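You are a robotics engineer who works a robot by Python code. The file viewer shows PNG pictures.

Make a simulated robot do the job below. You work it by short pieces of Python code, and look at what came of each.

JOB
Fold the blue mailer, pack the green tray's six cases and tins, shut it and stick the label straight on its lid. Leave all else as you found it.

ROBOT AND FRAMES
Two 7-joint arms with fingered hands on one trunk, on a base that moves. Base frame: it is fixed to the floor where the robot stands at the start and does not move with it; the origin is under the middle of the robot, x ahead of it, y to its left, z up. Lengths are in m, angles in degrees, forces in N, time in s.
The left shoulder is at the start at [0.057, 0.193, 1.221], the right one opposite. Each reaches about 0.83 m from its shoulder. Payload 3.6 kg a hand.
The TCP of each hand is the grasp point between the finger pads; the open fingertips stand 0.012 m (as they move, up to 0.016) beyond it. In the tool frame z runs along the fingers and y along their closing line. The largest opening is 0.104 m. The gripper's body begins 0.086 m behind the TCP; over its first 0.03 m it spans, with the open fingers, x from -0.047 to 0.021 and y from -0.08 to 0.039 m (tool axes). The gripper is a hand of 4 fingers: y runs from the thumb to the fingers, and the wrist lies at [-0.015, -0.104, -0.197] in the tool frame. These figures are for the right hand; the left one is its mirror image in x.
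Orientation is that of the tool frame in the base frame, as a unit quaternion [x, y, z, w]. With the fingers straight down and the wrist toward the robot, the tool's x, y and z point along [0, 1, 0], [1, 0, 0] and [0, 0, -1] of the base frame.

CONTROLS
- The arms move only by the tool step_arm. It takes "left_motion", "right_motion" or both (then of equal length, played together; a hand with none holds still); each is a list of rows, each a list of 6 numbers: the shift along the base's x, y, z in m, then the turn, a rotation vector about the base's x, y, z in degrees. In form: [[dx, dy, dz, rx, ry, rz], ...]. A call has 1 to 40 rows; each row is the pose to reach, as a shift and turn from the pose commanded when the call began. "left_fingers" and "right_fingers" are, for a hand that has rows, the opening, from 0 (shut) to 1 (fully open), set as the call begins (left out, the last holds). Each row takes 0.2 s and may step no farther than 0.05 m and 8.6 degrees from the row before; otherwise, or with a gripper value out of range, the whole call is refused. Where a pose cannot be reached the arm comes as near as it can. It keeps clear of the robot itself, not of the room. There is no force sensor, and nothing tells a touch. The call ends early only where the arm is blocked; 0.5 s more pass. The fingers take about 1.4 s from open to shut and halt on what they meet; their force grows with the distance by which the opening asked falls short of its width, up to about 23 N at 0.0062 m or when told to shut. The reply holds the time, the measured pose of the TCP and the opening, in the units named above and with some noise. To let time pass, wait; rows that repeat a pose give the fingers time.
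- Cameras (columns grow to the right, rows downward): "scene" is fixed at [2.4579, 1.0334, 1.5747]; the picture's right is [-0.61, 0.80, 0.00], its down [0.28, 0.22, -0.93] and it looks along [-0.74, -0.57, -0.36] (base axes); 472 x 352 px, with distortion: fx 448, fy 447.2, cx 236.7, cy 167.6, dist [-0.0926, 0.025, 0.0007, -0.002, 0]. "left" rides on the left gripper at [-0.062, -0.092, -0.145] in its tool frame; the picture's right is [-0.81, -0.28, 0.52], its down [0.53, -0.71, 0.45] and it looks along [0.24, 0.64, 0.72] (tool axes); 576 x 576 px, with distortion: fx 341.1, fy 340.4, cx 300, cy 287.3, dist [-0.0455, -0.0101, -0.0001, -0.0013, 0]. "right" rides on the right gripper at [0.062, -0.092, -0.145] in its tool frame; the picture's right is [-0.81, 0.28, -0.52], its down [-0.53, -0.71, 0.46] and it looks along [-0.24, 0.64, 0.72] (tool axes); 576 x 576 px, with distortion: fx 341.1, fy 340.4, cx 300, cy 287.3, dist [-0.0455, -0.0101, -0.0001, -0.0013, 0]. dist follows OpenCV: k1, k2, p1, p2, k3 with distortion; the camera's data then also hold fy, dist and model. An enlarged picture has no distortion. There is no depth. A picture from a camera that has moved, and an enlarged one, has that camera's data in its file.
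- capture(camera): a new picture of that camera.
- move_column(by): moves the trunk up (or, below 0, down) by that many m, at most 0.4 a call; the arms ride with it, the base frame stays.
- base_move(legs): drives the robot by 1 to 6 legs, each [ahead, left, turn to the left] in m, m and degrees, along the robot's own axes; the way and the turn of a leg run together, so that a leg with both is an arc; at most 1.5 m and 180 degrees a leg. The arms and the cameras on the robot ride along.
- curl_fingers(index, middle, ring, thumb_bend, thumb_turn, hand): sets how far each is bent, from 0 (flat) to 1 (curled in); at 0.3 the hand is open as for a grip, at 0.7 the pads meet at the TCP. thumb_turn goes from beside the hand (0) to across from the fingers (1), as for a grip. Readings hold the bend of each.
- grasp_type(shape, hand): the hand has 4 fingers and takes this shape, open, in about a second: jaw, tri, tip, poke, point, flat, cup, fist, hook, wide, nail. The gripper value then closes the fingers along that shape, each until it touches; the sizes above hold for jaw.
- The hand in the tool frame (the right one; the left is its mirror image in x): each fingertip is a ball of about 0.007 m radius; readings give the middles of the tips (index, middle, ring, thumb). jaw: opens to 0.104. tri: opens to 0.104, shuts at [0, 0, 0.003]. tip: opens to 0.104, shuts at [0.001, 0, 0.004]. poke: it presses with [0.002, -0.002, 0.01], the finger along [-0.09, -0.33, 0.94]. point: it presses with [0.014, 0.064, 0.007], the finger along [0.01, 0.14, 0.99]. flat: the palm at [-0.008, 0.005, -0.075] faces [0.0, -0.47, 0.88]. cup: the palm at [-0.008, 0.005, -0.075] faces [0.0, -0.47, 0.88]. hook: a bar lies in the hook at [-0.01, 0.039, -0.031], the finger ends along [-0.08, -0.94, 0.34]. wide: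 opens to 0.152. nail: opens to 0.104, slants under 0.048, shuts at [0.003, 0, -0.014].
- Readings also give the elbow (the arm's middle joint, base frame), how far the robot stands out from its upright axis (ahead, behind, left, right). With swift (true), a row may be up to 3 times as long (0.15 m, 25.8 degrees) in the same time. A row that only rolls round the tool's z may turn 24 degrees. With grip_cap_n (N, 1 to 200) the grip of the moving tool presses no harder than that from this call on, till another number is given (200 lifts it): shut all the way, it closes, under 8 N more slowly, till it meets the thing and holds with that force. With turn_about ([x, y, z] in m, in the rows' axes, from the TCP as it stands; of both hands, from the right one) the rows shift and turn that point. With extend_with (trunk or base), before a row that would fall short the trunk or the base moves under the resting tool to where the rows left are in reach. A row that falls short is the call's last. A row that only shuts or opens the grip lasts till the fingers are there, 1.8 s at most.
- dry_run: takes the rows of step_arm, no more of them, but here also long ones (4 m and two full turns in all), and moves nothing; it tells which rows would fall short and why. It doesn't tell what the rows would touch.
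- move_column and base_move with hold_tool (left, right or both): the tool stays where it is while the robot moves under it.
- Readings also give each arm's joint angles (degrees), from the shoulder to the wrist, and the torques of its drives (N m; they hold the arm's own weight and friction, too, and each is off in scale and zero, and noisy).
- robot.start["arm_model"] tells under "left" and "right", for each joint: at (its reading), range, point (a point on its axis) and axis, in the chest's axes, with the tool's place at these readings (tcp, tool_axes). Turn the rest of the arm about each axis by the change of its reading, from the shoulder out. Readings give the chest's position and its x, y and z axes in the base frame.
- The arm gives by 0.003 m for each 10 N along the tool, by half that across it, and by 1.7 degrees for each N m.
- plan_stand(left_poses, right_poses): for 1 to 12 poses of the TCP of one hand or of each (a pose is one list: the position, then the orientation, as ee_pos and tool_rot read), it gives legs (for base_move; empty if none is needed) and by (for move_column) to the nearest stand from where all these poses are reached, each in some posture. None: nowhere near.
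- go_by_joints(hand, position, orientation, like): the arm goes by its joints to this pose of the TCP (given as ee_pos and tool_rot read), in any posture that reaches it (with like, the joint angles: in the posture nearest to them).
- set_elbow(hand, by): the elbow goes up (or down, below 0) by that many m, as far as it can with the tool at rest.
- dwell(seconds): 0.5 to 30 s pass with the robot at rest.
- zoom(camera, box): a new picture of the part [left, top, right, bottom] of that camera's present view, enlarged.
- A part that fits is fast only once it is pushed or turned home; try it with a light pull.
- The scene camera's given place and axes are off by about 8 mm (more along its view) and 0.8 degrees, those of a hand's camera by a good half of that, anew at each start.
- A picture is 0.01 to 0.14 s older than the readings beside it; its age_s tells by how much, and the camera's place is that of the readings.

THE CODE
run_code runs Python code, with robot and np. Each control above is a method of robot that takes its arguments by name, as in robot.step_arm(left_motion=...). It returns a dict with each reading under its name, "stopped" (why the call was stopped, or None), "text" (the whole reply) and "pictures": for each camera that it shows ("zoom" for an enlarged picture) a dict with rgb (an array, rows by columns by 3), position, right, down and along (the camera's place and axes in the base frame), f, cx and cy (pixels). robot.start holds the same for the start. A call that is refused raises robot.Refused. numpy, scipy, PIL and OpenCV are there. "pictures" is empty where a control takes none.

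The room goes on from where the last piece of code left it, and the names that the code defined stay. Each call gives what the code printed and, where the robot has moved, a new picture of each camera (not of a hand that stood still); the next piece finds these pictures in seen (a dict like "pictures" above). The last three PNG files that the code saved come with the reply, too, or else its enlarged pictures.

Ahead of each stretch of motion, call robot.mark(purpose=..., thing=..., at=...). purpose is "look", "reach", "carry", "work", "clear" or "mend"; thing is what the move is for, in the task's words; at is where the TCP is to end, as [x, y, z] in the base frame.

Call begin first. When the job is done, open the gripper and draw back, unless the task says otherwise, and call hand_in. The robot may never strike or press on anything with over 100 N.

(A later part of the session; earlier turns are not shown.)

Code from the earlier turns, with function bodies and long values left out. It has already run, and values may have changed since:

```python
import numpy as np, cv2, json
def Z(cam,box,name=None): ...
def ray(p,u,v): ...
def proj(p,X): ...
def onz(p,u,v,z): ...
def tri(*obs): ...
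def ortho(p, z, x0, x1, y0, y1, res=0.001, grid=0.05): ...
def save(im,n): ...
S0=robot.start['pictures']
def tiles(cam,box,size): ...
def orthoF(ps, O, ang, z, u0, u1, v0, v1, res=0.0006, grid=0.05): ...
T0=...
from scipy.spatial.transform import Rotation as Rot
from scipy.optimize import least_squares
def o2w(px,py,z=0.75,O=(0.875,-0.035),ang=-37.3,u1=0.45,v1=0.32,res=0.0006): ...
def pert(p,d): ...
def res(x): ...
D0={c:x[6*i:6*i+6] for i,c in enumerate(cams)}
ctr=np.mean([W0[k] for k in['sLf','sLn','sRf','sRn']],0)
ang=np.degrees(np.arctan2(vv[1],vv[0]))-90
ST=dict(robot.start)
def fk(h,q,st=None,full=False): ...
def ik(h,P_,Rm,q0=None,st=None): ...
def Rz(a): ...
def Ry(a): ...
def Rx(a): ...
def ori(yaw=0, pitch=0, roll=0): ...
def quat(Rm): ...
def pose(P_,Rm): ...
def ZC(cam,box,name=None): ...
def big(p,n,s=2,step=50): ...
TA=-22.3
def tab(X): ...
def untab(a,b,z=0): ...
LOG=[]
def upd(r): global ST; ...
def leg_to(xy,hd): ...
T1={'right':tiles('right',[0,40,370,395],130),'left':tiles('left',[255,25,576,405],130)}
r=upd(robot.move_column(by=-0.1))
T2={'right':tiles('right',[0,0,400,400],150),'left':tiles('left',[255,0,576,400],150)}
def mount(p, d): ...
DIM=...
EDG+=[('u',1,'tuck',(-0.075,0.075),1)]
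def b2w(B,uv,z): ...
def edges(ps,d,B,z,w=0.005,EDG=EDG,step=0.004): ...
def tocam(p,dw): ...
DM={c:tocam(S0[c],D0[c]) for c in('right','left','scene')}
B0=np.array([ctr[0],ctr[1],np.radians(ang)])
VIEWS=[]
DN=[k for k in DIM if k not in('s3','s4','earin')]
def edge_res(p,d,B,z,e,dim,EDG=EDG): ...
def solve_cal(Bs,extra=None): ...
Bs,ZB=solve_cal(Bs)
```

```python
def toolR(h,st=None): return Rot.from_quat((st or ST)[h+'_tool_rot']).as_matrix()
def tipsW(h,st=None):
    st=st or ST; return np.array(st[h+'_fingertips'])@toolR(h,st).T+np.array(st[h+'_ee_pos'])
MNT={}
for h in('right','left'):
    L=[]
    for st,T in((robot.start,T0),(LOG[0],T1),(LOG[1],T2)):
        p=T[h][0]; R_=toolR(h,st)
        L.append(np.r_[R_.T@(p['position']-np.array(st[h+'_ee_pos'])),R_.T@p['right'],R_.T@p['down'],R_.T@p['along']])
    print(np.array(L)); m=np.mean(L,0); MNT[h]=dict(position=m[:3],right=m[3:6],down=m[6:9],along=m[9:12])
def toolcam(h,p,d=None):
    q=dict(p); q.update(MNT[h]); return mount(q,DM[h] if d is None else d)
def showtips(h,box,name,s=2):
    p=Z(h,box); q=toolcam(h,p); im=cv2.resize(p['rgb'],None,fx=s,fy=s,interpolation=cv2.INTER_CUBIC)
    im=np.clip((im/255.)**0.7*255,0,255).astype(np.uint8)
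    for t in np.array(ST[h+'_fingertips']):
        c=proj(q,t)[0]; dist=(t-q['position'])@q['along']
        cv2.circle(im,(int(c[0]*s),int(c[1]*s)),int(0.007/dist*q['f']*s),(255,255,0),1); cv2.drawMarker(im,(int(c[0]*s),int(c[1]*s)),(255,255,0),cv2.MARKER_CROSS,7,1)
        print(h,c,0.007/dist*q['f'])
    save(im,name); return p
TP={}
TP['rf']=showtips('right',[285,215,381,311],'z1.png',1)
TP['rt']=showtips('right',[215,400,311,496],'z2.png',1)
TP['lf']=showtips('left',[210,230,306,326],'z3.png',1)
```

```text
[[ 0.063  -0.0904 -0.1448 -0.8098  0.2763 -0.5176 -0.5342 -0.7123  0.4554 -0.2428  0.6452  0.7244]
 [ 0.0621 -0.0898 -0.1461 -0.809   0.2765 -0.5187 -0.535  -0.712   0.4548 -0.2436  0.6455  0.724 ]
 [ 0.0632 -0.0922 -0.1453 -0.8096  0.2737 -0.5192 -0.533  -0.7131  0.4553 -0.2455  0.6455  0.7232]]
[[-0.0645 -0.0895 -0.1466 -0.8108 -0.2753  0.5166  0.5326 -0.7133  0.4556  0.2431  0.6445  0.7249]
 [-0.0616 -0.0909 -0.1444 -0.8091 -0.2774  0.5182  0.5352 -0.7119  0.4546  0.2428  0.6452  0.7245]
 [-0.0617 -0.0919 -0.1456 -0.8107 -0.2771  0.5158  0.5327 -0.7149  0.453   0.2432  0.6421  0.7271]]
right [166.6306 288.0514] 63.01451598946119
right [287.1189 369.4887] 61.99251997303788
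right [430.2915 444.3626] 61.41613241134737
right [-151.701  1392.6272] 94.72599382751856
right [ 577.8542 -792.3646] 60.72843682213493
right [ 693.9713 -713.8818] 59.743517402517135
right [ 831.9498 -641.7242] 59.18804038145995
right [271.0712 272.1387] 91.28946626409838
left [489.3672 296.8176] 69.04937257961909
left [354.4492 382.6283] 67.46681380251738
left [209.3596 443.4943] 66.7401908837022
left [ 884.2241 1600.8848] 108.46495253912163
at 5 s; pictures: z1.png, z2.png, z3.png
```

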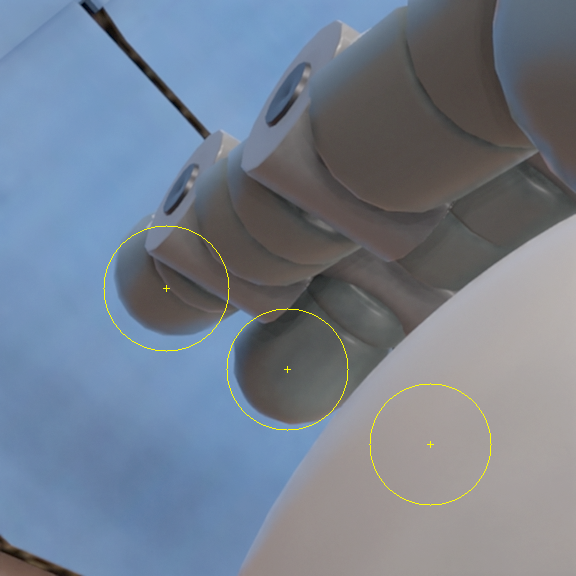

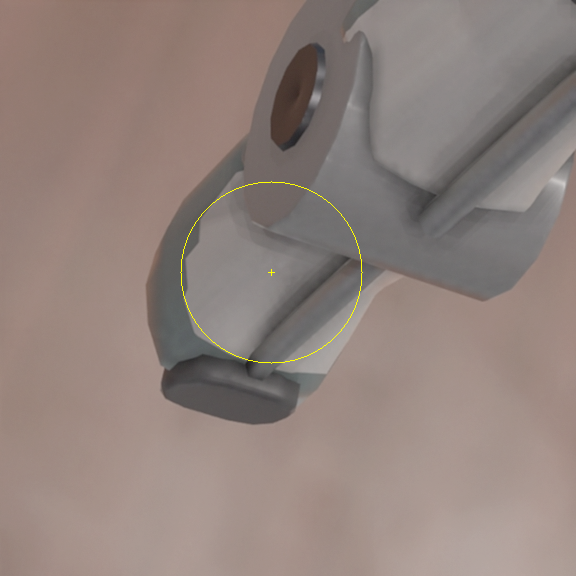

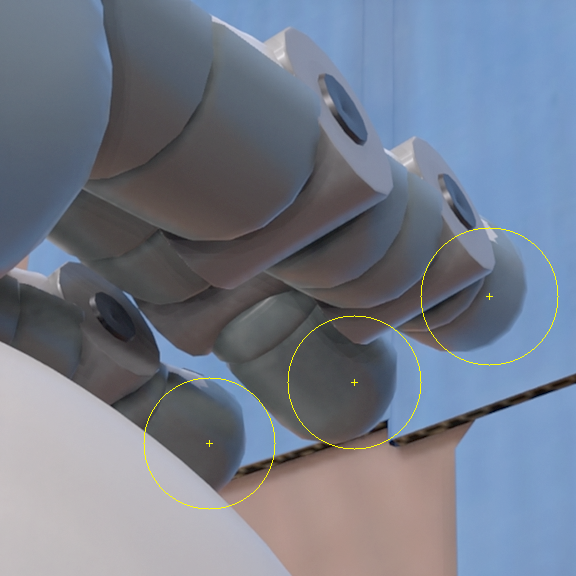

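```python
TP['lt']=showtips('left',[290,435,386,531],'z1.png',1)
TIPOBS=[('right',TP['rf'],np.array([0.006,0.059,0.003]),(173,277)),('right',TP['rf'],np.array([-0.011,0.059,0.004]),(292,367)),
        ('left',TP['lf'],np.array([-0.006,0.0585,0.003]),(463,288)),('left',TP['lf'],np.array([0.011,0.059,0.0037]),(334,383)),('left',TP['lf'],np.array([0.028,0.06,0.0]),(184,436))]
def extra(dm):
    return np.concatenate([(proj(toolcam(h,p,dm[h]),t)[0]-np.array(o))/7 for h,p,t,o in TIPOBS])
Bs,ZB=solve_cal(Bs,extra)
def onplane(q,u,v,ax,val):
    o,d=ray(q,u,v); return o+d*(val-o[ax])/d[ax]
q=toolcam('right',TP['rt'])
for nm,uv,x in[('disc',(295,97),0.008),('nailA',(163,385),0.005),('nailB',(297,410),-0.005),('nail mid top',(232,366),0),('nail mid bottom',(228,420),0),('tendon end',(255,372),0),('tendon start',(370,268),0),('tendon2',(432,225),0),('tendon2b',(576,90),0)]:
    print(nm,onplane(q,*uv,0,x))
```

```text
left [  19.8267 -879.416 ] 64.68036138476012
left [-106.5546 -799.0348] 63.19793700070748
left [-242.4639 -742.02  ] 62.517290222560106
left [389.6995 342.138 ] 101.60197067282232
cost 22.56166012082968 963 z 0.7448048094342772 0.002816178280381672
right [ 0.0008  0.008  -0.0049] [-0.1167  0.1051 -0.5229] sd [0.0008 0.0006 0.0021] [0.1165 0.1255 0.1577]
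left [-0.0036 -0.0022  0.0124] [ 0.2844  0.2026 -0.1337] sd [0.0006 0.0006 0.0022] [0.1245 0.12   0.1546]
{'front': 0.1571, 'ear': 0.1871, 'ow': 0.0778, 'wing': 0.2846, 's1': 0.1093, 's2': 0.114, 'df': 0.1787, 'tuck': 0.3814, 'tw': 0.1023}
[[ 0.88   -0.0384]
 [ 0.8754 -0.0373]] [-37.2533 -37.2509] [0.0041 0.0016 0.0037 0.0026 0.0011 0.0035]
[[ 0.0003  0.0002  0.0005 -0.0006  0.001   0.    ]
 [ 0.      0.0007  0.0004 -0.0007 -0.0007  0.0009]
 [-0.0002  0.0006 -0.0005 -0.0007 -0.0005  0.    ]
 [ 0.      0.0001 -0.0006 -0.0005  0.0007 -0.0012]
 [ 0.     -0.0005 -0.0001  0.001  -0.0003 -0.0009]
 [-0.0003 -0.0009  0.0002  0.0018 -0.0001  0.0002]]
disc [ 0.008  -0.0519 -0.0135]
nailA [ 0.005  -0.0693 -0.0008]
nailB [-0.005  -0.0672 -0.0016]
nail mid top [ 0.     -0.066   0.0006]
nail mid bottom [-0.     -0.0698 -0.0021]
tendon end [ 0.     -0.0667 -0.0039]
tendon start [ 0.     -0.0609 -0.017 ]
tendon2 [ 0.     -0.0589 -0.0242]
tendon2b [ 0.     -0.0521 -0.0383]
at 5 s; pictures: z1.png
```

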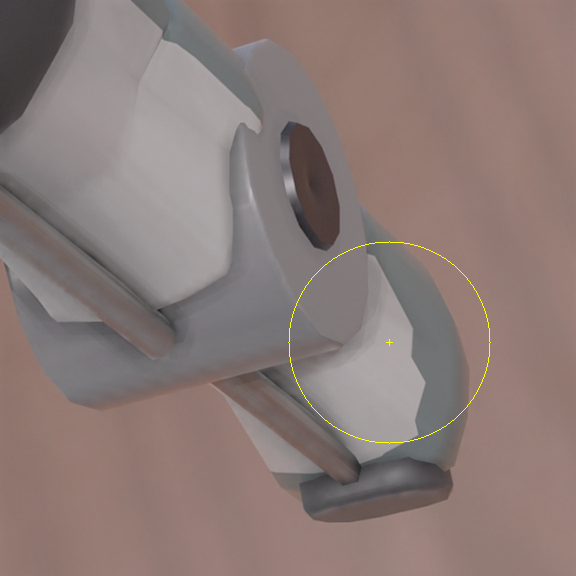

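```python
import re
from scipy.spatial.transform import Slerp
CMD={}
def sync(h): CMD[h]=(np.array(ST[h+'_ee_pos'],float),toolR(h))
sync('left');sync('right')
def interp(start,wps,ds=0.04,da=7.5):
    out=[]; p0,R0_=start
    for w in wps:
        p1,R1=np.array(w[0],float),w[1]; s=w[2] if len(w)>2 else ds
        rv=Rot.from_matrix(R1@R0_.T).as_rotvec()
        n=max(1,int(np.ceil(np.linalg.norm(p1-p0)/s-1e-6)),int(np.ceil(np.degrees(np.linalg.norm(rv))/da-1e-6)))
        for i in range(1,n+1): out.append((p0+(p1-p0)*i/n,Rot.from_rotvec(rv*i/n).as_matrix()@R0_))
        p0,R0_=p1,R1
    return out
def rows(h,path):
    p0,R0_=CMD[h]
    return [[float(a) for a in np.r_[p-p0,np.degrees(Rot.from_matrix(R@R0_.T).as_rotvec())]] for p,R in path]
def resample(start,path,n):
    pts=[start]+path; m=len(path); out=[]
    for i in range(1,n+1):
        t=i*m/n; k=min(int(np.floor(t)),m-1); f=t-k
        rv=Rot.from_matrix(pts[k+1][1]@pts[k][1].T).as_rotvec()
        out.append((pts[k][0]*(1-f)+pts[k+1][0]*f,Rot.from_rotvec(rv*f).as_matrix()@pts[k][1]))
    return out
def plan(L=None,R=None,ds=0.04):
    P_={h:interp(CMD[h],w,ds) for h,w in(('left',L),('right',R)) if w is not None}
    n=max(len(p) for p in P_.values())
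    return {h:(p if len(p)==n else resample(CMD[h],p,n)) for h,p in P_.items()}
def dry(L=None,R=None,show=True):
    P_={h:[(np.array(w[0],float),w[1]) for w in ws] for h,ws in(('left',L),('right',R)) if ws is not None}
    n=max(len(p) for p in P_.values())
    kw={h+'_motion':rows(h,p+[p[-1]]*(n-len(p))) for h,p in P_.items()}
    t=robot.dry_run(**kw)['text']
    t='\n'.join(l for l in t.split('\n') if 'fingertips at' not in l)
    if show: print(t)
    return t
def report(hs):
    for h in hs:
        p=np.array(ST[h+'_ee_pos']); e=Rot.from_matrix(toolR(h)@CMD[h][1].T).as_rotvec()
        print(h,'t',ST['time'],'box',np.round(w2b(p),4),'err mm',np.round(BR.T@(p-CMD[h][0])*1000,1),'deg',np.round(np.degrees(BR.T@e),1),'open',ST[h+'_opening'],'bend',ST[h+'_bend'])
        print('   q',ST[h+'_joint angles'],'tau',ST[h+'_joint torques']); print('   tips',ST[h+'_fingertips'])
def go(L=None,R=None,lf=None,rf=None,ds=0.04,quiet=False,**kw):
    P_=plan(L,R,ds); n=len(next(iter(P_.values()))); k=0; r=None
    nch=int(np.ceil(n/40)); size=int(np.ceil(n/nch))
    while k<n:
        a={h+'_motion':rows(h,p[k:k+size]) for h,p in P_.items()}
        if k==0:
            if lf is not None: a['left_fingers']=lf
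            if rf is not None: a['right_fingers']=rf
        r=upd(robot.step_arm(**a,**kw))
        for h,p in P_.items(): CMD[h]=p[min(k+size,n)-1]
        extra_=[l for l in r['text'].split('\n') if not re.match(r'^(time|left_|right_|trunk travel|robot x|stands out|chest )',l)]
        if extra_: print('NOTE',extra_)
        if r.get('stopped') or extra_:
            report(P_.keys()); return r
        k+=size
    if not quiet: report(P_.keys())
    return r
def setbox(x,y,a,z=None):
    global BO,BR,BA
    BO=np.array([x,y,BO[2] if z is None else z]); BR=Rz(a); BA=a
def bw(u,v,z): return BO+BR@np.array([u,v,z],float)
def w2b(p): return (np.array(p)-BO)@BR
def bo(yaw=0,pitch=0,roll=0): return BR@ori(yaw,pitch,roll)
ZT=0.742  # table top guess
setbox(Bs[1][0],Bs[1][1],np.degrees(Bs[1][2]),ZT)
print(robot.dry_run(left_motion=[[0,0,0,0,0,0]],right_motion=[[0,0,0,0,0,0]])['text']); print(tipsW('left'),tipsW('right'))
hold0=(bw(0,0.08,0.01),bo(-75))
dry(L=[(bw(0,0.08,0.05),bo(-75)),hold0]); print(ik('left',*hold0,ST['left_joint angles']))
BF=untab(0.215,0.37)[:2]+[-0.004,0.001]
old=(BO.copy(),BA); setbox(BF[0],BF[1],TA)
hold1=(bw(0,0.08,0.01),bo(-75)); dry(L=[hold0,hold1]); print(ik('left',*hold1,ST['left_joint angles']))
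for nm,(u,v,z,yaw,pit) in {'frontscoop':(-0.135,-0.06,0.02,10,30),'frontup':(-0.04,-0.06,0.08,10,30),'wing':(0,-0.27,0.02,75,25),'wingtop':(0,-0.06,0.17,80,20),'lock':(0,-0.11,0.04,90,0),'bear':(0.11,-0.17,0.02,75,25),'bear90':(0.11,-0.17,0.02,90,25),'lidtop':(0.13,-0.03,0.26,0,40)}.items():
    print(nm,end=' '); dry(R=[(bw(u,v,z),bo(yaw,pit))])
setbox(old[0][0],old[0][1],old[1])
```

```text
every row is in reach
left fingertips at the last pose, as now bent (base frame): [[0.853, 0.144, 0.83], [0.86, 0.159, 0.829], [0.867, 0.175, 0.833], [0.746, 0.191, 0.831]]
right fingertips at the last pose, as now bent (base frame): [[0.671, -0.071, 0.789], [0.666, -0.087, 0.788], [0.66, -0.103, 0.792], [0.56, -0.035, 0.804]]
[[0.8529 0.1433 0.8307]
 [0.8599 0.1592 0.8303]
 [0.867  0.1741 0.8336]
 [0.7458 0.1911 0.8308]] [[ 0.6727 -0.0717  0.7884]
 [ 0.6666 -0.0873  0.7889]
 [ 0.6603 -0.1046  0.7921]
 [ 0.561  -0.0362  0.8044]]
every row is in reach
(array([ 91.0074,  -4.9786,  -1.6313,  28.793 ,  35.8692, -86.3133, -87.6984]), np.float64(0.0206797403225524), np.float64(0.002793086973964425))
every row is in reach
(array([ 52.5932,   9.5546, -10.4198,  98.7533,  46.9317, -97.3017, -52.796 ]), np.float64(0.002061710429635343), np.float64(0.0004546805698211429))
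frontscoop right hand would fall short: row 1 (row 1: joint 4 at its end (1 is at the shoulder); short by 0.104 m and 37.0 degrees; another posture of the arm reaches the last pose; with extend_with the robot looks for a place from which the rows are in reach)
frontup right hand would fall short: row 1 (row 1: joint 4 at its end (1 is at the shoulder); short by 0.109 m and 34.0 degrees; another posture of the arm reaches the last pose; with extend_with the robot looks for a place from which the rows are in reach)
wing every row is in reach
wingtop every row is in reach
lock every row is in reach
bear every row is in reach
bear90 every row is in reach
lidtop every row is in reach
at 5 s; pictures: scene
```

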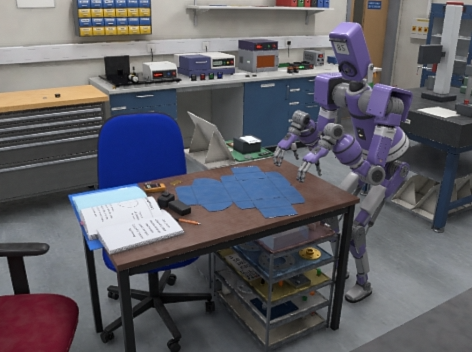

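```python
old=(BO.copy(),BA)
for a_ in(0.215,0.24,0.26):
    BF=untab(a_,0.37)[:2]+[-0.004,0.001]; setbox(BF[0],BF[1],TA); print('== a',a_)
    for nm,(u,v,z,yaw,pit) in {'fs10':(-0.135,-0.06,0.02,10,30),'fs0':(-0.135,-0.0,0.02,0,20),'fs25':(-0.135,-0.05,0.02,25,25),'fs45':(-0.135,-0.08,0.02,45,25),'frontup':(-0.04,-0.06,0.08,10,30),'wing':(0,-0.27,0.02,85,25),'wingtop':(0,-0.06,0.17,85,20),'lock':(0,-0.11,0.04,90,0),'bear90':(0.11,-0.17,0.02,90,25),'bear65':(0.11,-0.17,0.02,65,25)}.items():
        t=dry(R=[(bw(-0.05,-0.08,0.05),bo(yaw/2,pit/2)),(bw(u,v,z),bo(yaw,pit))],show=False)
        q,e,an=ik('right',bw(u,v,z),bo(yaw,pit),ST['right_joint angles'])
        print(nm,t[:150],np.round(q),round(e,1))
setbox(old[0][0],old[0][1],old[1])
```

```text
== a 0.215
fs10 every row is in reach [ -5.  11. -29. 138. -37. -38.  31.] 0.0
fs0 every row is in reach [ 16.   9. -52. 132. -49. -76.  46.] 0.0
fs25 every row is in reach [  2.  20. -26. 141.  -8. -45.  12.] 0.0
fs45 every row is in reach [  6.  36. -15. 138.  36. -39. -13.] 0.0
frontup every row is in reach [ 19.  10. -27. 138. -20. -59.  21.] 0.0
wing every row is in reach [  56.   21.   21.   70.   74. -113.  -89.] 0.0
wingtop every row is in reach [  64.    2.    4.  105.   65. -113.  -47.] 0.0
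lock every row is in reach [  57.   10.   -6.   96.   52. -109.  -64.] 0.0
bear90 every row is in reach [  84.   11.   18.   31.   52. -103. -104.] 0.0
bear65 every row is in reach [ 62.   8.  17.  71.  59. -89. -76.] 0.0
== a 0.24
fs10 every row is in reach [  0.  11. -28. 136. -33. -41.  28.] 0.0
fs0 every row is in reach [ 19.   7. -49. 130. -46. -75.  43.] 0.0
fs25 every row is in reach [  7.  19. -25. 138.  -4. -47.  10.] 0.0
fs45 every row is in reach [  9.  26. -10. 135.  43. -47. -24.] 0.0
frontup every row is in reach [ 24.   9. -25. 134. -17. -59.  20.] 0.0
wing every row is in reach [  62.   20.   21.   62.   68. -113.  -93.] 0.0
wingtop every row is in reach [  67.    1.    5.   99.   63. -113.  -51.] 0.0
lock every row is in reach [  62.    9.   -6.   90.   51. -108.  -66.] 0.0
bear90 right hand would fall short: row 2 (row 2: the arm is stretched; short by 0.009 m and 2.0 degrees; the last pose is in reach with the trunk moved by - [  94.   13.   17.   11.   49.  -95. -111.] 8.7
bear65 every row is in reach [ 67.   8.  17.  62.  58. -88. -80.] 0.0
== a 0.26
fs10 every row is in reach [  4.  10. -27. 134. -29. -42.  27.] 0.0
fs0 every row is in reach [ 21.   5. -46. 128. -43. -74.  42.] 0.0
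fs25 every row is in reach [ 11.  18. -24. 136.  -1. -48.   9.] 0.0
fs45 every row is in reach [ 13.  21.  -8. 132.  45. -51. -29.] 0.0
frontup every row is in reach [ 27.   8. -24. 131. -15. -59.  19.] 0.0
wing every row is in reach [  68.   19.   23.   55.   63. -113.  -97.] 0.0
wingtop every row is in reach [  70.    1.    5.   93.   61. -111.  -54.] 0.0
lock every row is in reach [  65.    8.   -5.   84.   50. -107.  -69.] 0.0
bear90 right hand would fall short: row 2 (row 2: the arm is stretched; short by 0.02 m and 5.0 degrees; the last pose is in reach with the trunk moved by -0 [  95.   14.    9.   11.   57.  -93. -110.] 20.3
bear65 every row is in reach [ 72.   9.  17.  53.  56. -86. -83.] 0.0
at 5 s; pictures: scene
```

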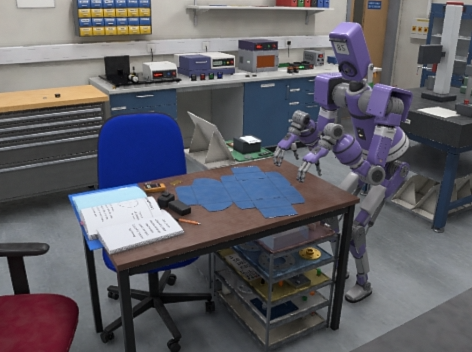

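```python
def mark(purpose,thing,p): robot.mark(purpose=purpose,thing=thing,at=[round(float(a),4) for a in p])
mark('reach','blue mailer',bw(0,0.08,0.012))
go(L=[(bw(-0.05,0.11,0.075),bo(-30)),(bw(0,0.08,0.026),bo(-75))])
T3={'left':tiles('left',[230,0,576,576],180)}
save(orthoF([mount(p,DM['left']) for p in T3['left']],BO,BA,ZB,-0.2,0.2,-0.32,0.2,0.0006),'z1.png')
```

```text
NOTE ["left joints allow a turn about the tool's z of: [0.0, -170.0]"]
left t 8.3 box [-0.0007  0.0787  0.0277] err mm [-0.7 -1.3  1.7] deg [0.2 0.2 0.2] open 0.1036 bend [0.3, 0.3, 0.3, 0.3, 0.97]
   q [92.7, 2.6, -29.6, 33.9, 62.8, -83.3, -78.9] tau [16.32, -0.92, 2.46, 5.49, 0.54, 0.15, 0.03]
   tips [[-0.0061, 0.0577, 0.003], [0.0112, 0.0585, 0.0033], [0.0277, 0.0597, 0.0], [-0.0003, -0.0594, 0.0021]]
at 8 s; pictures: scene, left, z1.png
```

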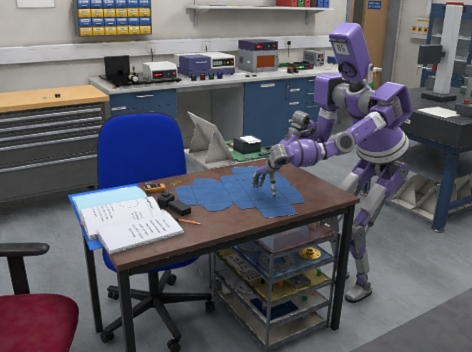

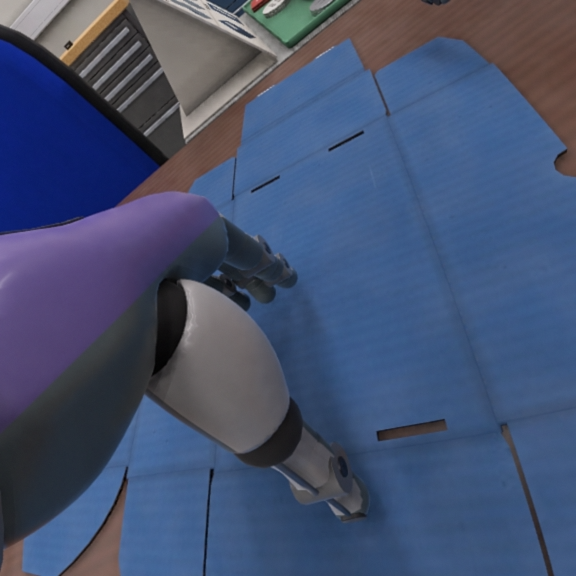

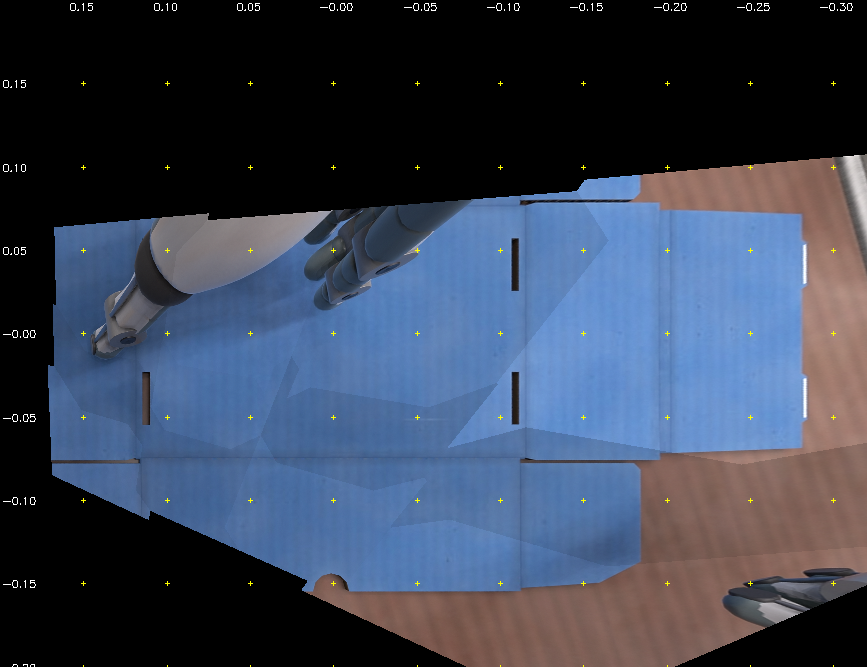

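```python
def addview(c,ps,bi,w=0.005):
    e=edges(ps,DM[c],Bs[bi],ZB,w=w); VIEWS.append(dict(cam=c,p={k:v for k,v in ps[0].items() if k!='rgb'},e=e,b=bi,ps=ps)); print(c,len(e))
addview('left',T3['left'],1)
Bs,ZB=solve_cal(Bs,extra)
print(LOG[-1]['text'])
```

```text
left 86
cost 43.34286299549061 1055 z 0.7433441249969787 0.0010087836078381152
right [ 0.0012  0.0082 -0.0041] [-0.0834  0.0665 -0.5638] sd [0.0008 0.0006 0.0012] [0.1129 0.1216 0.1485]
left [-0.0034 -0.0025  0.0127] [ 0.2567  0.1806 -0.1607] sd [0.0006 0.0005 0.0009] [0.1086 0.11   0.1427]
{'front': 0.1576, 'ear': 0.1877, 'ow': 0.078, 'wing': 0.2856, 's1': 0.1097, 's2': 0.1144, 'df': 0.1793, 'tuck': 0.3827, 'tw': 0.1026}
[[ 0.8821 -0.0383]
 [ 0.8765 -0.0381]] [-37.2043 -37.1933] [0.0015 0.0015 0.0035 0.0007 0.0007 0.0032]
[[ 0.0003  0.0003  0.0004 -0.0006  0.0011  0.0001]
 [-0.      0.0007  0.0006 -0.0009 -0.0008  0.0008]
 [-0.      0.0007 -0.0005 -0.0008 -0.0003  0.0001]
 [ 0.     -0.     -0.0003 -0.0007  0.0007 -0.0014]
 [ 0.0001 -0.0004  0.0001  0.0006 -0.     -0.001 ]
 [-0.0002 -0.0009  0.0006  0.0014 -0.0001 -0.    ]
 [ 0.0002 -0.0002 -0.0007  0.0012  0.0007  0.0005]]
time: 8.3
left_ee_pos: [0.9225, 0.0257, 0.7697]
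left_tool_rot: [0.982, -0.191, -0.001, -0.002]
left_opening: 0.1036
left_shape: jaw
left_bend: [0.3, 0.3, 0.3, 0.3, 0.97]
left_fingertips: [[-0.0061, 0.0577, 0.003], [0.0112, 0.0585, 0.0033], [0.0277, 0.0597, 0.0], [-0.0003, -0.0594, 0.0021]]
left_joint angles: [92.7, 2.6, -29.6, 33.9, 62.8, -83.3, -78.9]
left_joint torques: [16.32, -0.92, 2.46, 5.49, 0.54, 0.15, 0.03]
left_elbow: [0.7292, 0.2699, 0.9857]
right_ee_pos: [0.6157, -0.0551, 0.7976]
right_tool_rot: [0.823, 0.564, -0.035, -0.05]
right_opening: 0.1037
right_shape: jaw
right_bend: [0.3, 0.3, 0.3, 0.3, 0.97]
right_fingertips: [[0.0063, 0.0592, 0.0036], [-0.0105, 0.0591, 0.0031], [-0.0289, 0.0591, -0.0002], [-0.0009, -0.0588, 0.0018]]
right_joint angles: [29.6, 9.5, -10.8, 143.7, 2.2, -110.4, 15.0]
right_joint torques: [6.26, 0.23, 0.98, 4.86, -0.17, 0.61, 0.01]
right_elbow: [0.3248, -0.0371, 0.8083]
left joints allow a turn about the tool's z of: [0.0, -170.0]
trunk travel left (down, up): [-0.35, 0.186]
robot x, y, heading: [0.3241, 0.2159, -21.0]
stands out: [0.691, 0.273, 0.262, 0.296]
chest position: [0.379, 0.1999, 1.1279]
chest axes: [[0.7942, -0.3074, -0.5242], [0.3609, 0.9326, -0.0001], [0.4889, -0.1891, 0.8516]]
at 8 s; pictures: none, as the robot has not moved
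```

```python
def go(L=None,R=None,lf=None,rf=None,ds=0.04,quiet=False,**kw):
    P_=plan(L,R,ds); n=len(next(iter(P_.values()))); k=0; r=None
    nch=int(np.ceil(n/40)); size=int(np.ceil(n/nch))
    while k<n:
        a={h+'_motion':rows(h,p[k:k+size]) for h,p in P_.items()}
        if k==0:
            if lf is not None: a['left_fingers']=lf
            if rf is not None: a['right_fingers']=rf
        r=upd(robot.step_arm(**a,**kw))
        for h,p in P_.items(): CMD[h]=p[min(k+size,n)-1]
        extra_=[l for l in r['text'].split('\n') if not re.match(r'^(time|left_|right_|trunk travel|robot x|stands out|chest |left joints allow|right joints allow)',l)]
        if extra_: print('NOTE',extra_)
        if r.get('stopped') or extra_:
            report(P_.keys()); return r
        k+=size
    if not quiet: report(P_.keys())
    return r
def cmd_offset(h,n=10):
    # the controller's own commanded pose, from the dry run's fingertip figures (moves nothing)
    rng=np.random.default_rng(1); D=[]
    for i in range(n):
        s=rng.uniform(-0.001,0.001,3)+[0,0,0.002]
        t=robot.dry_run(**{h+'_motion':[[float(a) for a in s]+[0,0,0]]})['text']
        tp=np.array(json.loads(re.search(r'\(base frame\): (\[\[.*?\]\])',t).group(1)))
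        D.append(tp-s-(np.array(ST[h+'_fingertips'])@CMD[h][1].T+CMD[h][0]))
    return np.mean(D,0)
print(cmd_offset('left')*1000); print(cmd_offset('right')*1000)
ZT=0.7405; setbox(Bs[1][0],Bs[1][1],np.degrees(Bs[1][2]),ZT)
```

```text
[[-0.0842 -0.0406 -0.5208]
 [-0.593  -0.2493 -1.2208]
 [ 0.0901 -0.1907 -0.4208]
 [ 0.1061 -0.2244  0.2792]]
[[-1.7402  0.8767  0.4993]
 [-1.1406  0.4306 -1.2018]
 [-0.371   1.5356 -0.5696]
 [-0.7003  1.6008 -0.8344]]
at 8 s; pictures: scene
```

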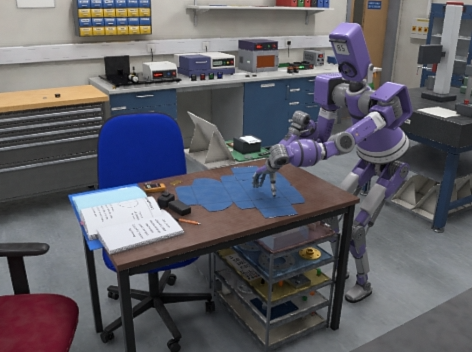

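```python
CMD['left']=(CMD['left'][0]+np.array([-0.1,-0.2,-0.5])/1000,CMD['left'][1])
CMD['right']=(CMD['right'][0]+np.array([-1,1.1,-0.5])/1000,CMD['right'][1])
go(L=[(bw(0,0.08,0.0105),bo(-75),0.006)])
Z('left',[290,435,386,531],'z1.png'); Z('left',[210,230,306,326],'z2.png');
```

```text
left t 9.6 box [-0.0005  0.08    0.014 ] err mm [-0.5 -0.   3.5] deg [ 0.1 -0.2  0.2] open 0.1033 bend [0.3, 0.3, 0.3, 0.3, 0.97]
   q [93.5, 1.4, -29.3, 28.5, 62.8, -80.7, -82.8] tau [14.76, -0.28, 1.94, 4.31, 0.16, 0.28, 0.08]
   tips [[-0.0061, 0.0577, 0.003], [0.0099, 0.0585, 0.0042], [0.0277, 0.0597, 0.0], [-0.0003, -0.0594, 0.0021]]
at 10 s; pictures: scene, left, z1.png, z2.png
```

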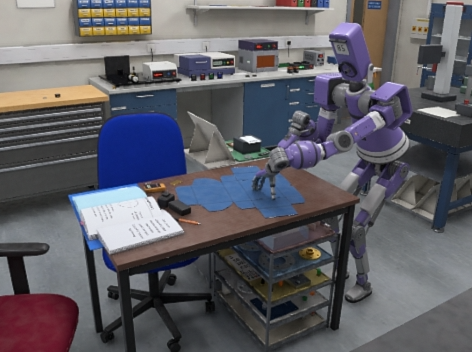

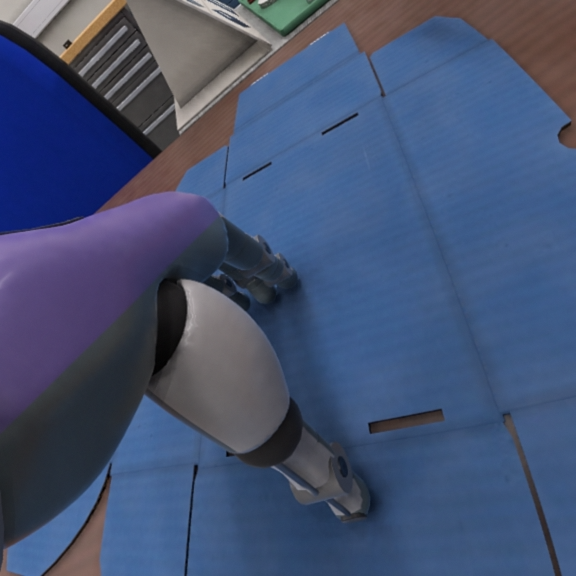

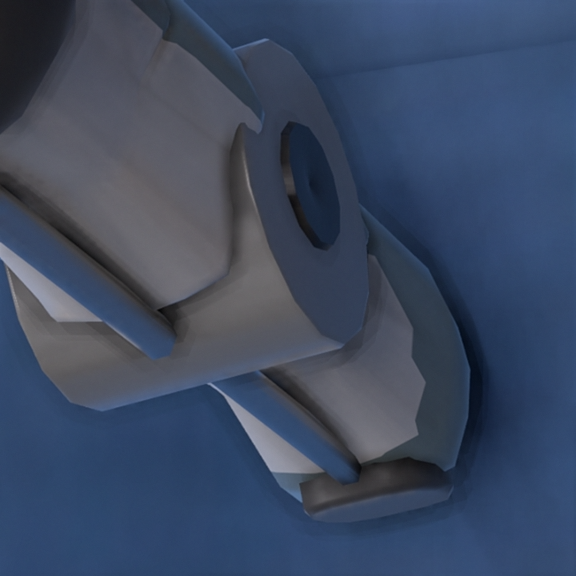

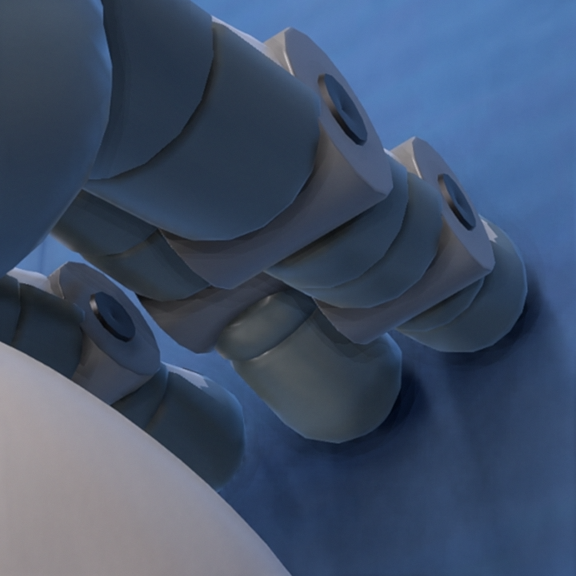

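```python
BF=untab(0.215,0.37)[:2]+[-0.004,0.001]
old=(BO.copy(),BA)
wp=[(bw(0,0.08,0.0092),bo(-75,1.0))]
for t in np.linspace(0,1,9)[1:]:
    s=t*t*(3-2*t)*0.5+0.5*t
    setbox(*(old[0][:2]*(1-s)+BF*s),old[1]*(1-s)+TA*s); wp.append((bw(0,0.08,0.0092),bo(-75,1.0)))
mark('carry','blue mailer',wp[-1][0])
go(L=wp)
T4={'left':tiles('left',[230,0,576,576],180)}
save(orthoF([mount(p,DM['left']) for p in T4['left']],BO,BA,ZB,-0.2,0.2,-0.32,0.2,0.0006),'z1.png')
```

```text
left t 11.7 box [0.0001 0.0793 0.0134] err mm [ 0.1 -0.7  4.2] deg [-0.4 -0.4  0.3] open 0.0986 bend [0.3, 0.3, 0.3, 0.34, 0.97]
   q [56.4, 22.8, -23.7, 98.6, 59.7, -84.4, -44.8] tau [8.48, 3.38, 2.44, 3.13, 0.11, -0.65, 0.01]
   tips [[-0.0061, 0.0577, 0.003], [0.0115, 0.0582, 0.0047], [0.0277, 0.0597, 0.0], [-0.0009, -0.0601, 0.0016]]
at 12 s; pictures: scene, left, z1.png
```

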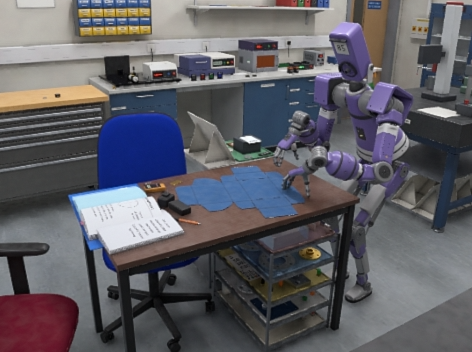

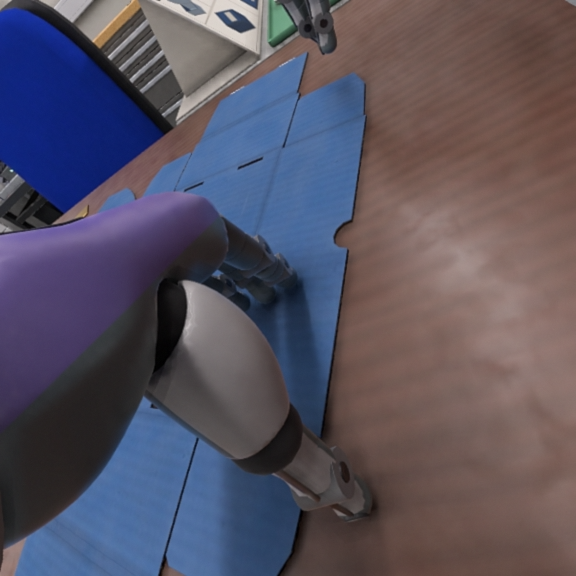

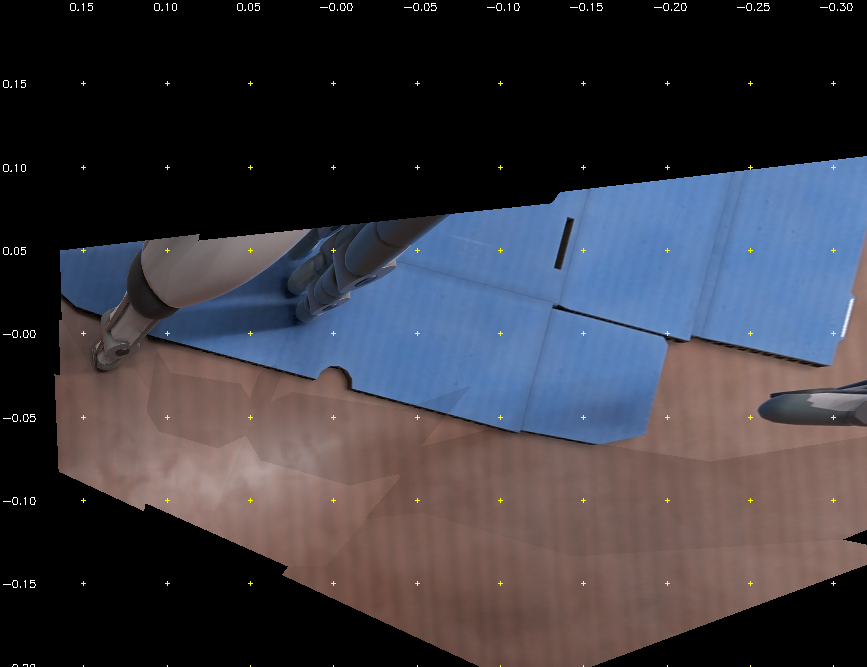

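```python
setbox(Bs[1][0],Bs[1][1],np.degrees(Bs[1][2]),ZT)
print(w2b(CMD['left'][0]),w2b(CMD['right'][0]))
pl=w2b(CMD['left'][0])
Lw=[(bw(pl[0],pl[1],0.035),CMD['left'][1]),(bw(-0.165,0.06,0.065),bo(-5,25))]
Rw=[(bw(-0.17,-0.16,0.065),bo(25,0)),(bw(-0.05,-0.10,0.06),bo(60,0)),(bw(0,-0.08,0.03),bo(75,1))]
dry(L=Lw,R=Rw)
dry(L=Lw+[(bw(-0.14,0.06,0.02),bo(-5,25)),(bw(-0.03,0.06,0.08),bo(-5,25))])
```

```text
[-0.1487  0.0853  0.0092] [-0.1979 -0.1719  0.0581]
every row is in reach
every row is in reach
at 12 s; pictures: scene
```

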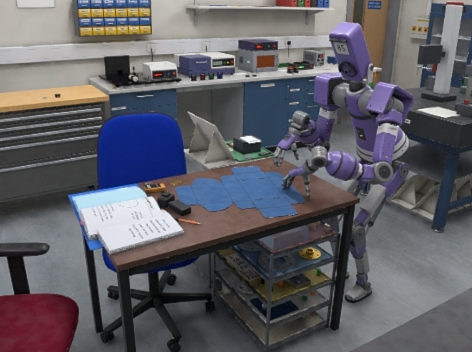

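```python
mark('mend','blue mailer',Rw[-1][0])
go(L=Lw,R=Rw)
r=upd(robot.grasp_type(shape='nail',hand='left')); report(['left'])
T5={'right':tiles('right',[0,0,346,576],180)}
addview('right',T5['right'],1); Bs,ZB=solve_cal(Bs,extra)
```

```text
left t 14.2 box [-0.1658  0.0596  0.0672] err mm [-0.8 -0.4  2.2] deg [0.  0.1 0.3] open 0.0987 bend [0.3, 0.3, 0.3, 0.34, 0.97]
   q [25.0, 10.0, -17.7, 132.8, 6.0, -61.4, 2.8] tau [5.01, 0.16, 0.86, 5.59, -0.03, 0.89, 0.0]
   tips [[-0.0061, 0.0577, 0.003], [0.0115, 0.0582, 0.0047], [0.0277, 0.0597, 0.0], [0.0002, -0.0603, 0.0015]]
right t 14.2 box [ 0.0009 -0.078   0.03  ] err mm [ 0.9  2.  -0. ] deg [-0.   0.1  0.2] open 0.1033 bend [0.3, 0.3, 0.3, 0.3, 0.97]
   q [66.7, 16.7, -16.9, 81.1, 50.8, -82.8, -41.7] tau [15.88, 2.07, 3.33, 5.75, 0.32, 0.63, 0.06]
   tips [[0.0063, 0.0592, 0.0036], [-0.0105, 0.0591, 0.0031], [-0.0289, 0.0591, -0.0002], [-0.0009, -0.0588, 0.0018]]
left t 15.1 box [-0.1656  0.0597  0.067 ] err mm [-0.6 -0.3  2. ] deg [0.1 0.2 0. ] open 0.0938 bend [0.31, 0.9, 0.93, 0.34, 0.97]
   q [25.1, 10.1, -17.7, 132.8, 6.1, -61.4, 2.7] tau [4.41, 0.34, 1.14, 5.75, -0.02, 0.86, 0.03]
   tips [[-0.0003, 0.058, 0.0029], [0.0085, -0.0036, -0.0421], [0.0248, -0.0071, -0.0516], [-0.0004, -0.0588, 0.002]]
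right 87
cost 45.27827274693336 1148 z 0.743176422273386 0.0008618659593581294
right [ 0.001   0.0082 -0.0043] [-0.0977  0.0861 -0.5645] sd [0.0007 0.0005 0.001 ] [0.1067 0.1139 0.1412]
left [-0.0036 -0.0024  0.0128] [ 0.2749  0.1961 -0.1408] sd [0.0005 0.0005 0.0008] [0.1053 0.1077 0.1394]
{'front': 0.1577, 'ear': 0.1878, 'ow': 0.0781, 'wing': 0.2857, 's1': 0.1098, 's2': 0.1144, 'df': 0.1794, 'tuck': 0.383, 'tw': 0.1027}
[[ 0.8825 -0.0384]
 [ 0.8767 -0.0382]] [-37.226  -37.2277] [0.0013 0.0015 0.0034 0.0006 0.0006 0.0031]
[[ 0.0004  0.0003  0.0004 -0.0006  0.001   0.0004]
 [-0.0001  0.0007  0.0006 -0.0009 -0.0009  0.0007]
 [ 0.      0.0007 -0.0005 -0.0009 -0.0002  0.0005]
 [-0.     -0.0001 -0.0003 -0.0005  0.0006 -0.0014]
 [ 0.0001 -0.0004  0.0002  0.0003  0.0001 -0.0006]
 [-0.0002 -0.001   0.0006  0.0015 -0.0001  0.    ]
 [ 0.0002 -0.0001 -0.0007  0.0011  0.0006  0.0006]
 [-0.0003 -0.     -0.0002  0.0004 -0.0005 -0.0011]]
at 20 s; pictures: scene, right, left, 228_zoom.png, 229_zoom.png, 230_zoom.png
```

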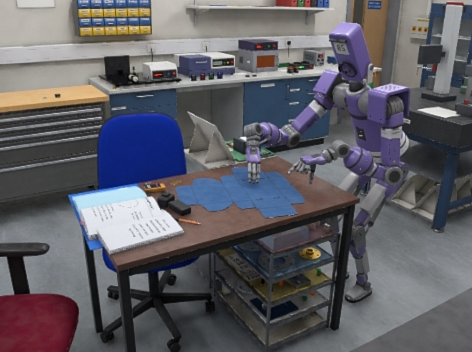

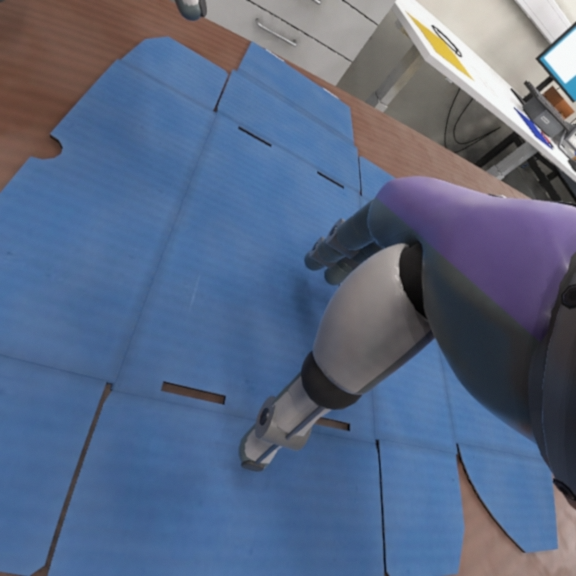

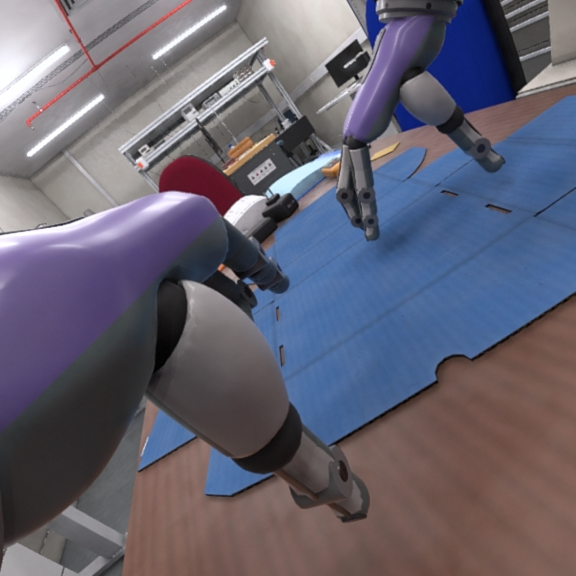

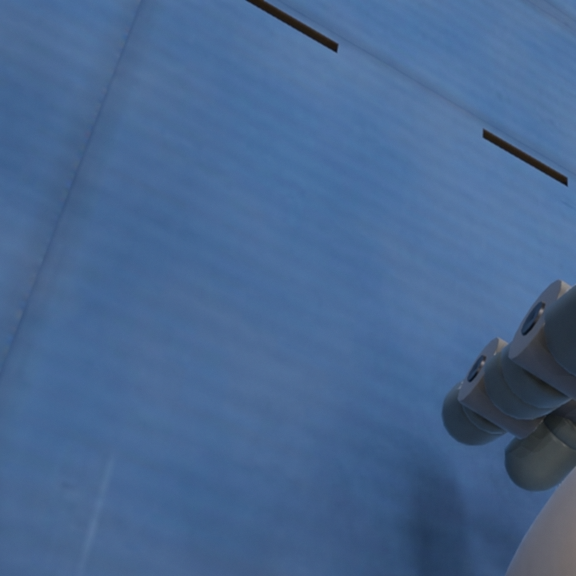

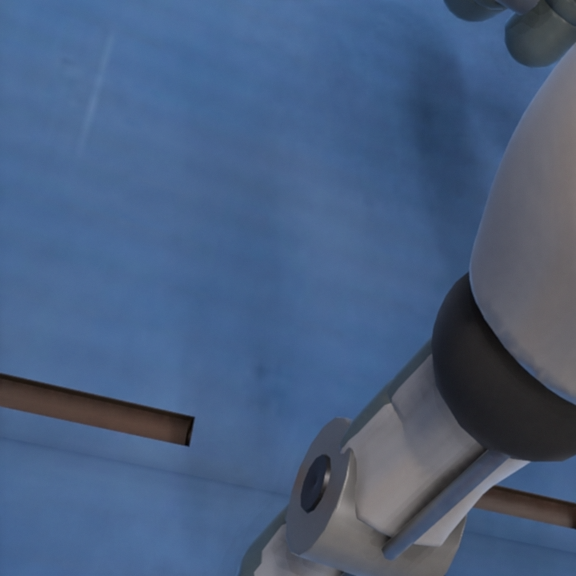

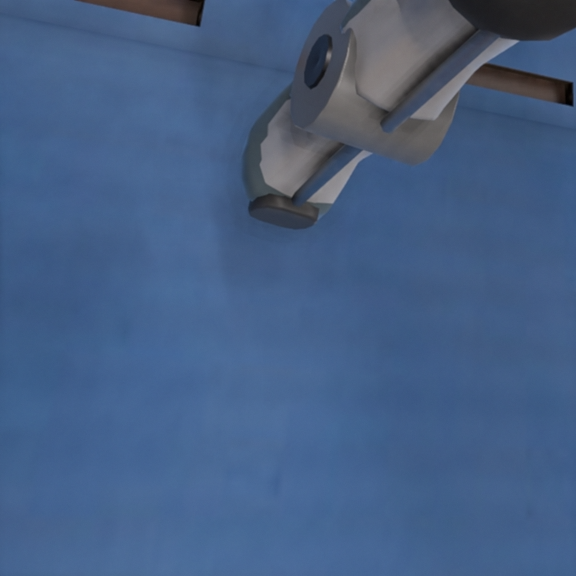

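```python
setbox(Bs[1][0],Bs[1][1],np.degrees(Bs[1][2]),ZT)
mark('reach','front wall of the blue mailer',bw(-0.15,0.06,0.02))
go(L=[(bw(-0.158,0.06,0.03),bo(-5,25),0.01)],R=[(bw(0,-0.08,0.018),bo(75,1)),(bw(0,-0.08,0.0098),bo(75,1),0.004)],lf=0.35)
print(w2b(tipsW('left')))
def look(cam,X,size,name=None):
    p=robot.capture(camera=cam)['pictures'][cam]; c=proj(mount(p,DM[cam]),X)[0]
    W,H=(472,352) if cam=='scene' else(576,576); sx=size; sy=size*H/W
    x0=int(np.clip(c[0]-sx/2,0,W-sx)); y0=int(np.clip(c[1]-sy/2,0,H-sy))
    return Z(cam,[x0,y0,int(x0+sx),int(y0+sy)],name)
th=tipsW('left')[3]
pa=look('right',th,96,'z1.png'); pb=look('left',th,110,'z2.png'); pc=look('scene',th,79,'z3.png')
```

```text
left t 22.3 box [-0.1583  0.0596  0.0293] err mm [-0.3 -0.4 -0.7] deg [ 0.1  0.2 -0. ] open 0.0395 bend [0.67, 0.93, 0.95, 0.42, 1.0]
   q [24.7, 13.6, -20.3, 126.5, 4.8, -53.2, 6.7] tau [4.5, 0.43, 2.16, 5.83, -0.03, 0.95, 0.08]
   tips [[-0.0019, 0.0255, -0.014], [0.0091, -0.0045, -0.0464], [0.0246, -0.0068, -0.0562], [-0.0018, -0.0279, -0.0147]]
right t 22.3 box [ 0.0001 -0.0781  0.013 ] err mm [0.1 1.9 3.2] deg [ 0.3 -0.3  0. ] open 0.1032 bend [0.3, 0.3, 0.3, 0.3, 0.97]
   q [65.5, 16.6, -16.9, 79.6, 50.7, -80.2, -43.6] tau [13.51, 2.25, 2.37, 4.33, -0.13, 0.26, -0.06]
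   tips [[0.0063, 0.0592, 0.0036], [-0.0105, 0.0591, 0.0031], [-0.0289, 0.0591, -0.0002], [0.0005, -0.0604, 0.002]]
[[-0.1412  0.0562  0.0527]
 [-0.1809  0.0708  0.0695]
 [-0.1857  0.0867  0.0775]
 [-0.1898  0.0606  0.031 ]]
at 22 s; pictures: scene, right, left, z1.png, z2.png, z3.png
```

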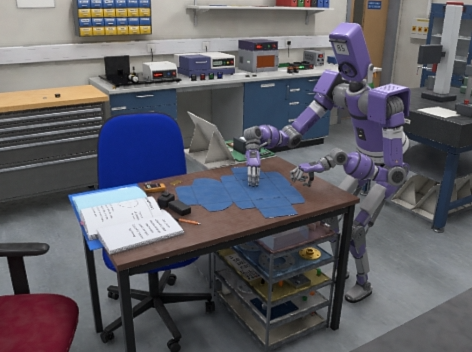

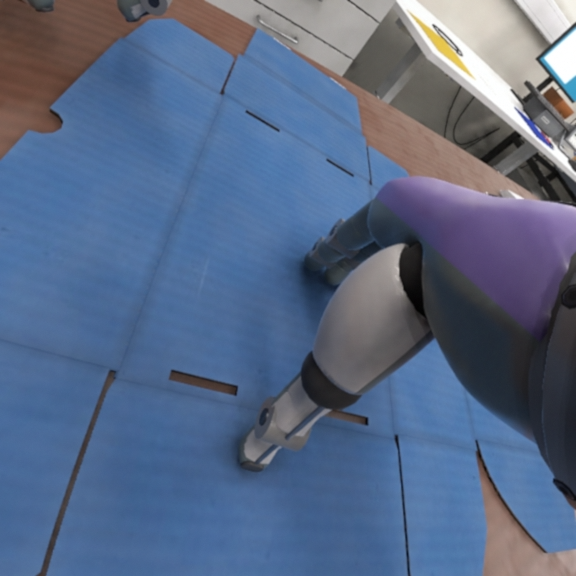

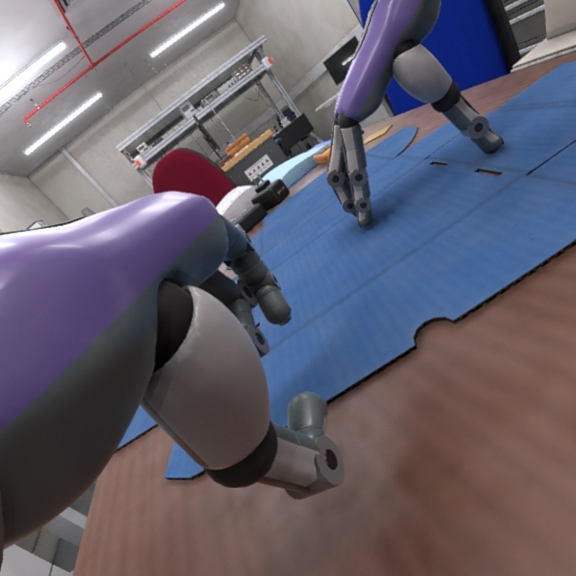

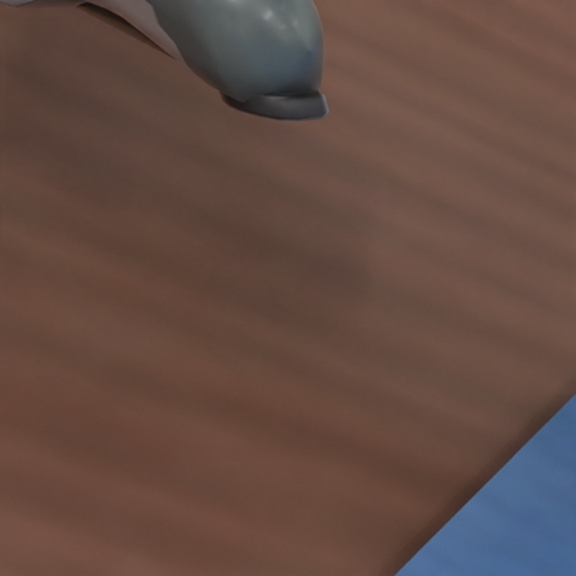

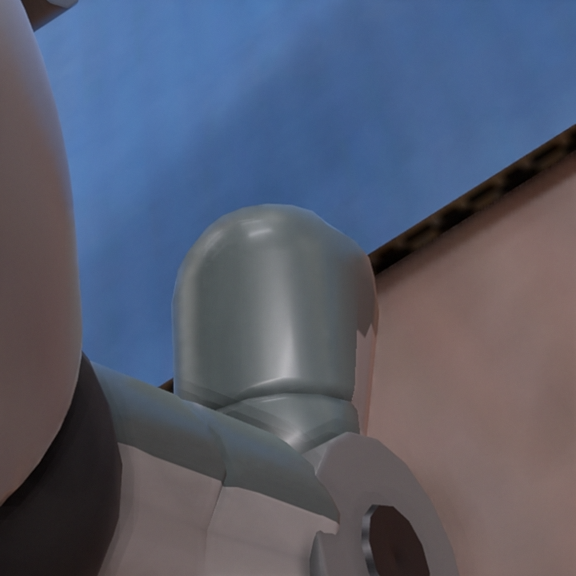

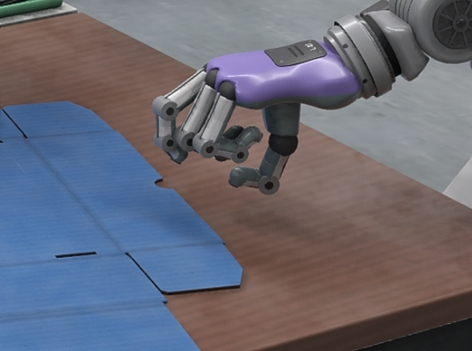

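```python
pd=Z('left',[275,385,371,481+20],'z1.png')
pe=Z('left',[276,410,366,500]); save(pe['rgb'],'z1.png')
pf=look('scene',th,40,'z2.png')
pg=Z('right',[95,0,191,96],'z3.png')
def w2t(h,X): return (np.array(X)-np.array(ST[h+'_ee_pos']))@toolR(h)
qa=mount(pa,DM['right'])
print('thumb tip in right zoom',proj(qa,th),'dist',np.linalg.norm(th-qa['position']),qa['f'],w2b(qa['position']))
print('in scene zoom',proj(mount(pf,DM['scene']),tipsW('left')),pf['f'])
print('in left zoom',proj(toolcam('left',pe),np.array(ST['left_fingertips'][3])))
```

```text
thumb tip in right zoom [[244.8736  26.8338]] dist 0.27726720042255265 1520.6 [-0.0825 -0.1633  0.1544]
in scene zoom [[121.6525 145.1539]
 [233.8857 110.3924]
 [263.243  105.5256]
 [237.9422 190.0097]] 5234.7
in left zoom [[214.9038   5.209 ]]
at 22 s; pictures: z1.png, z2.png, z3.png
```

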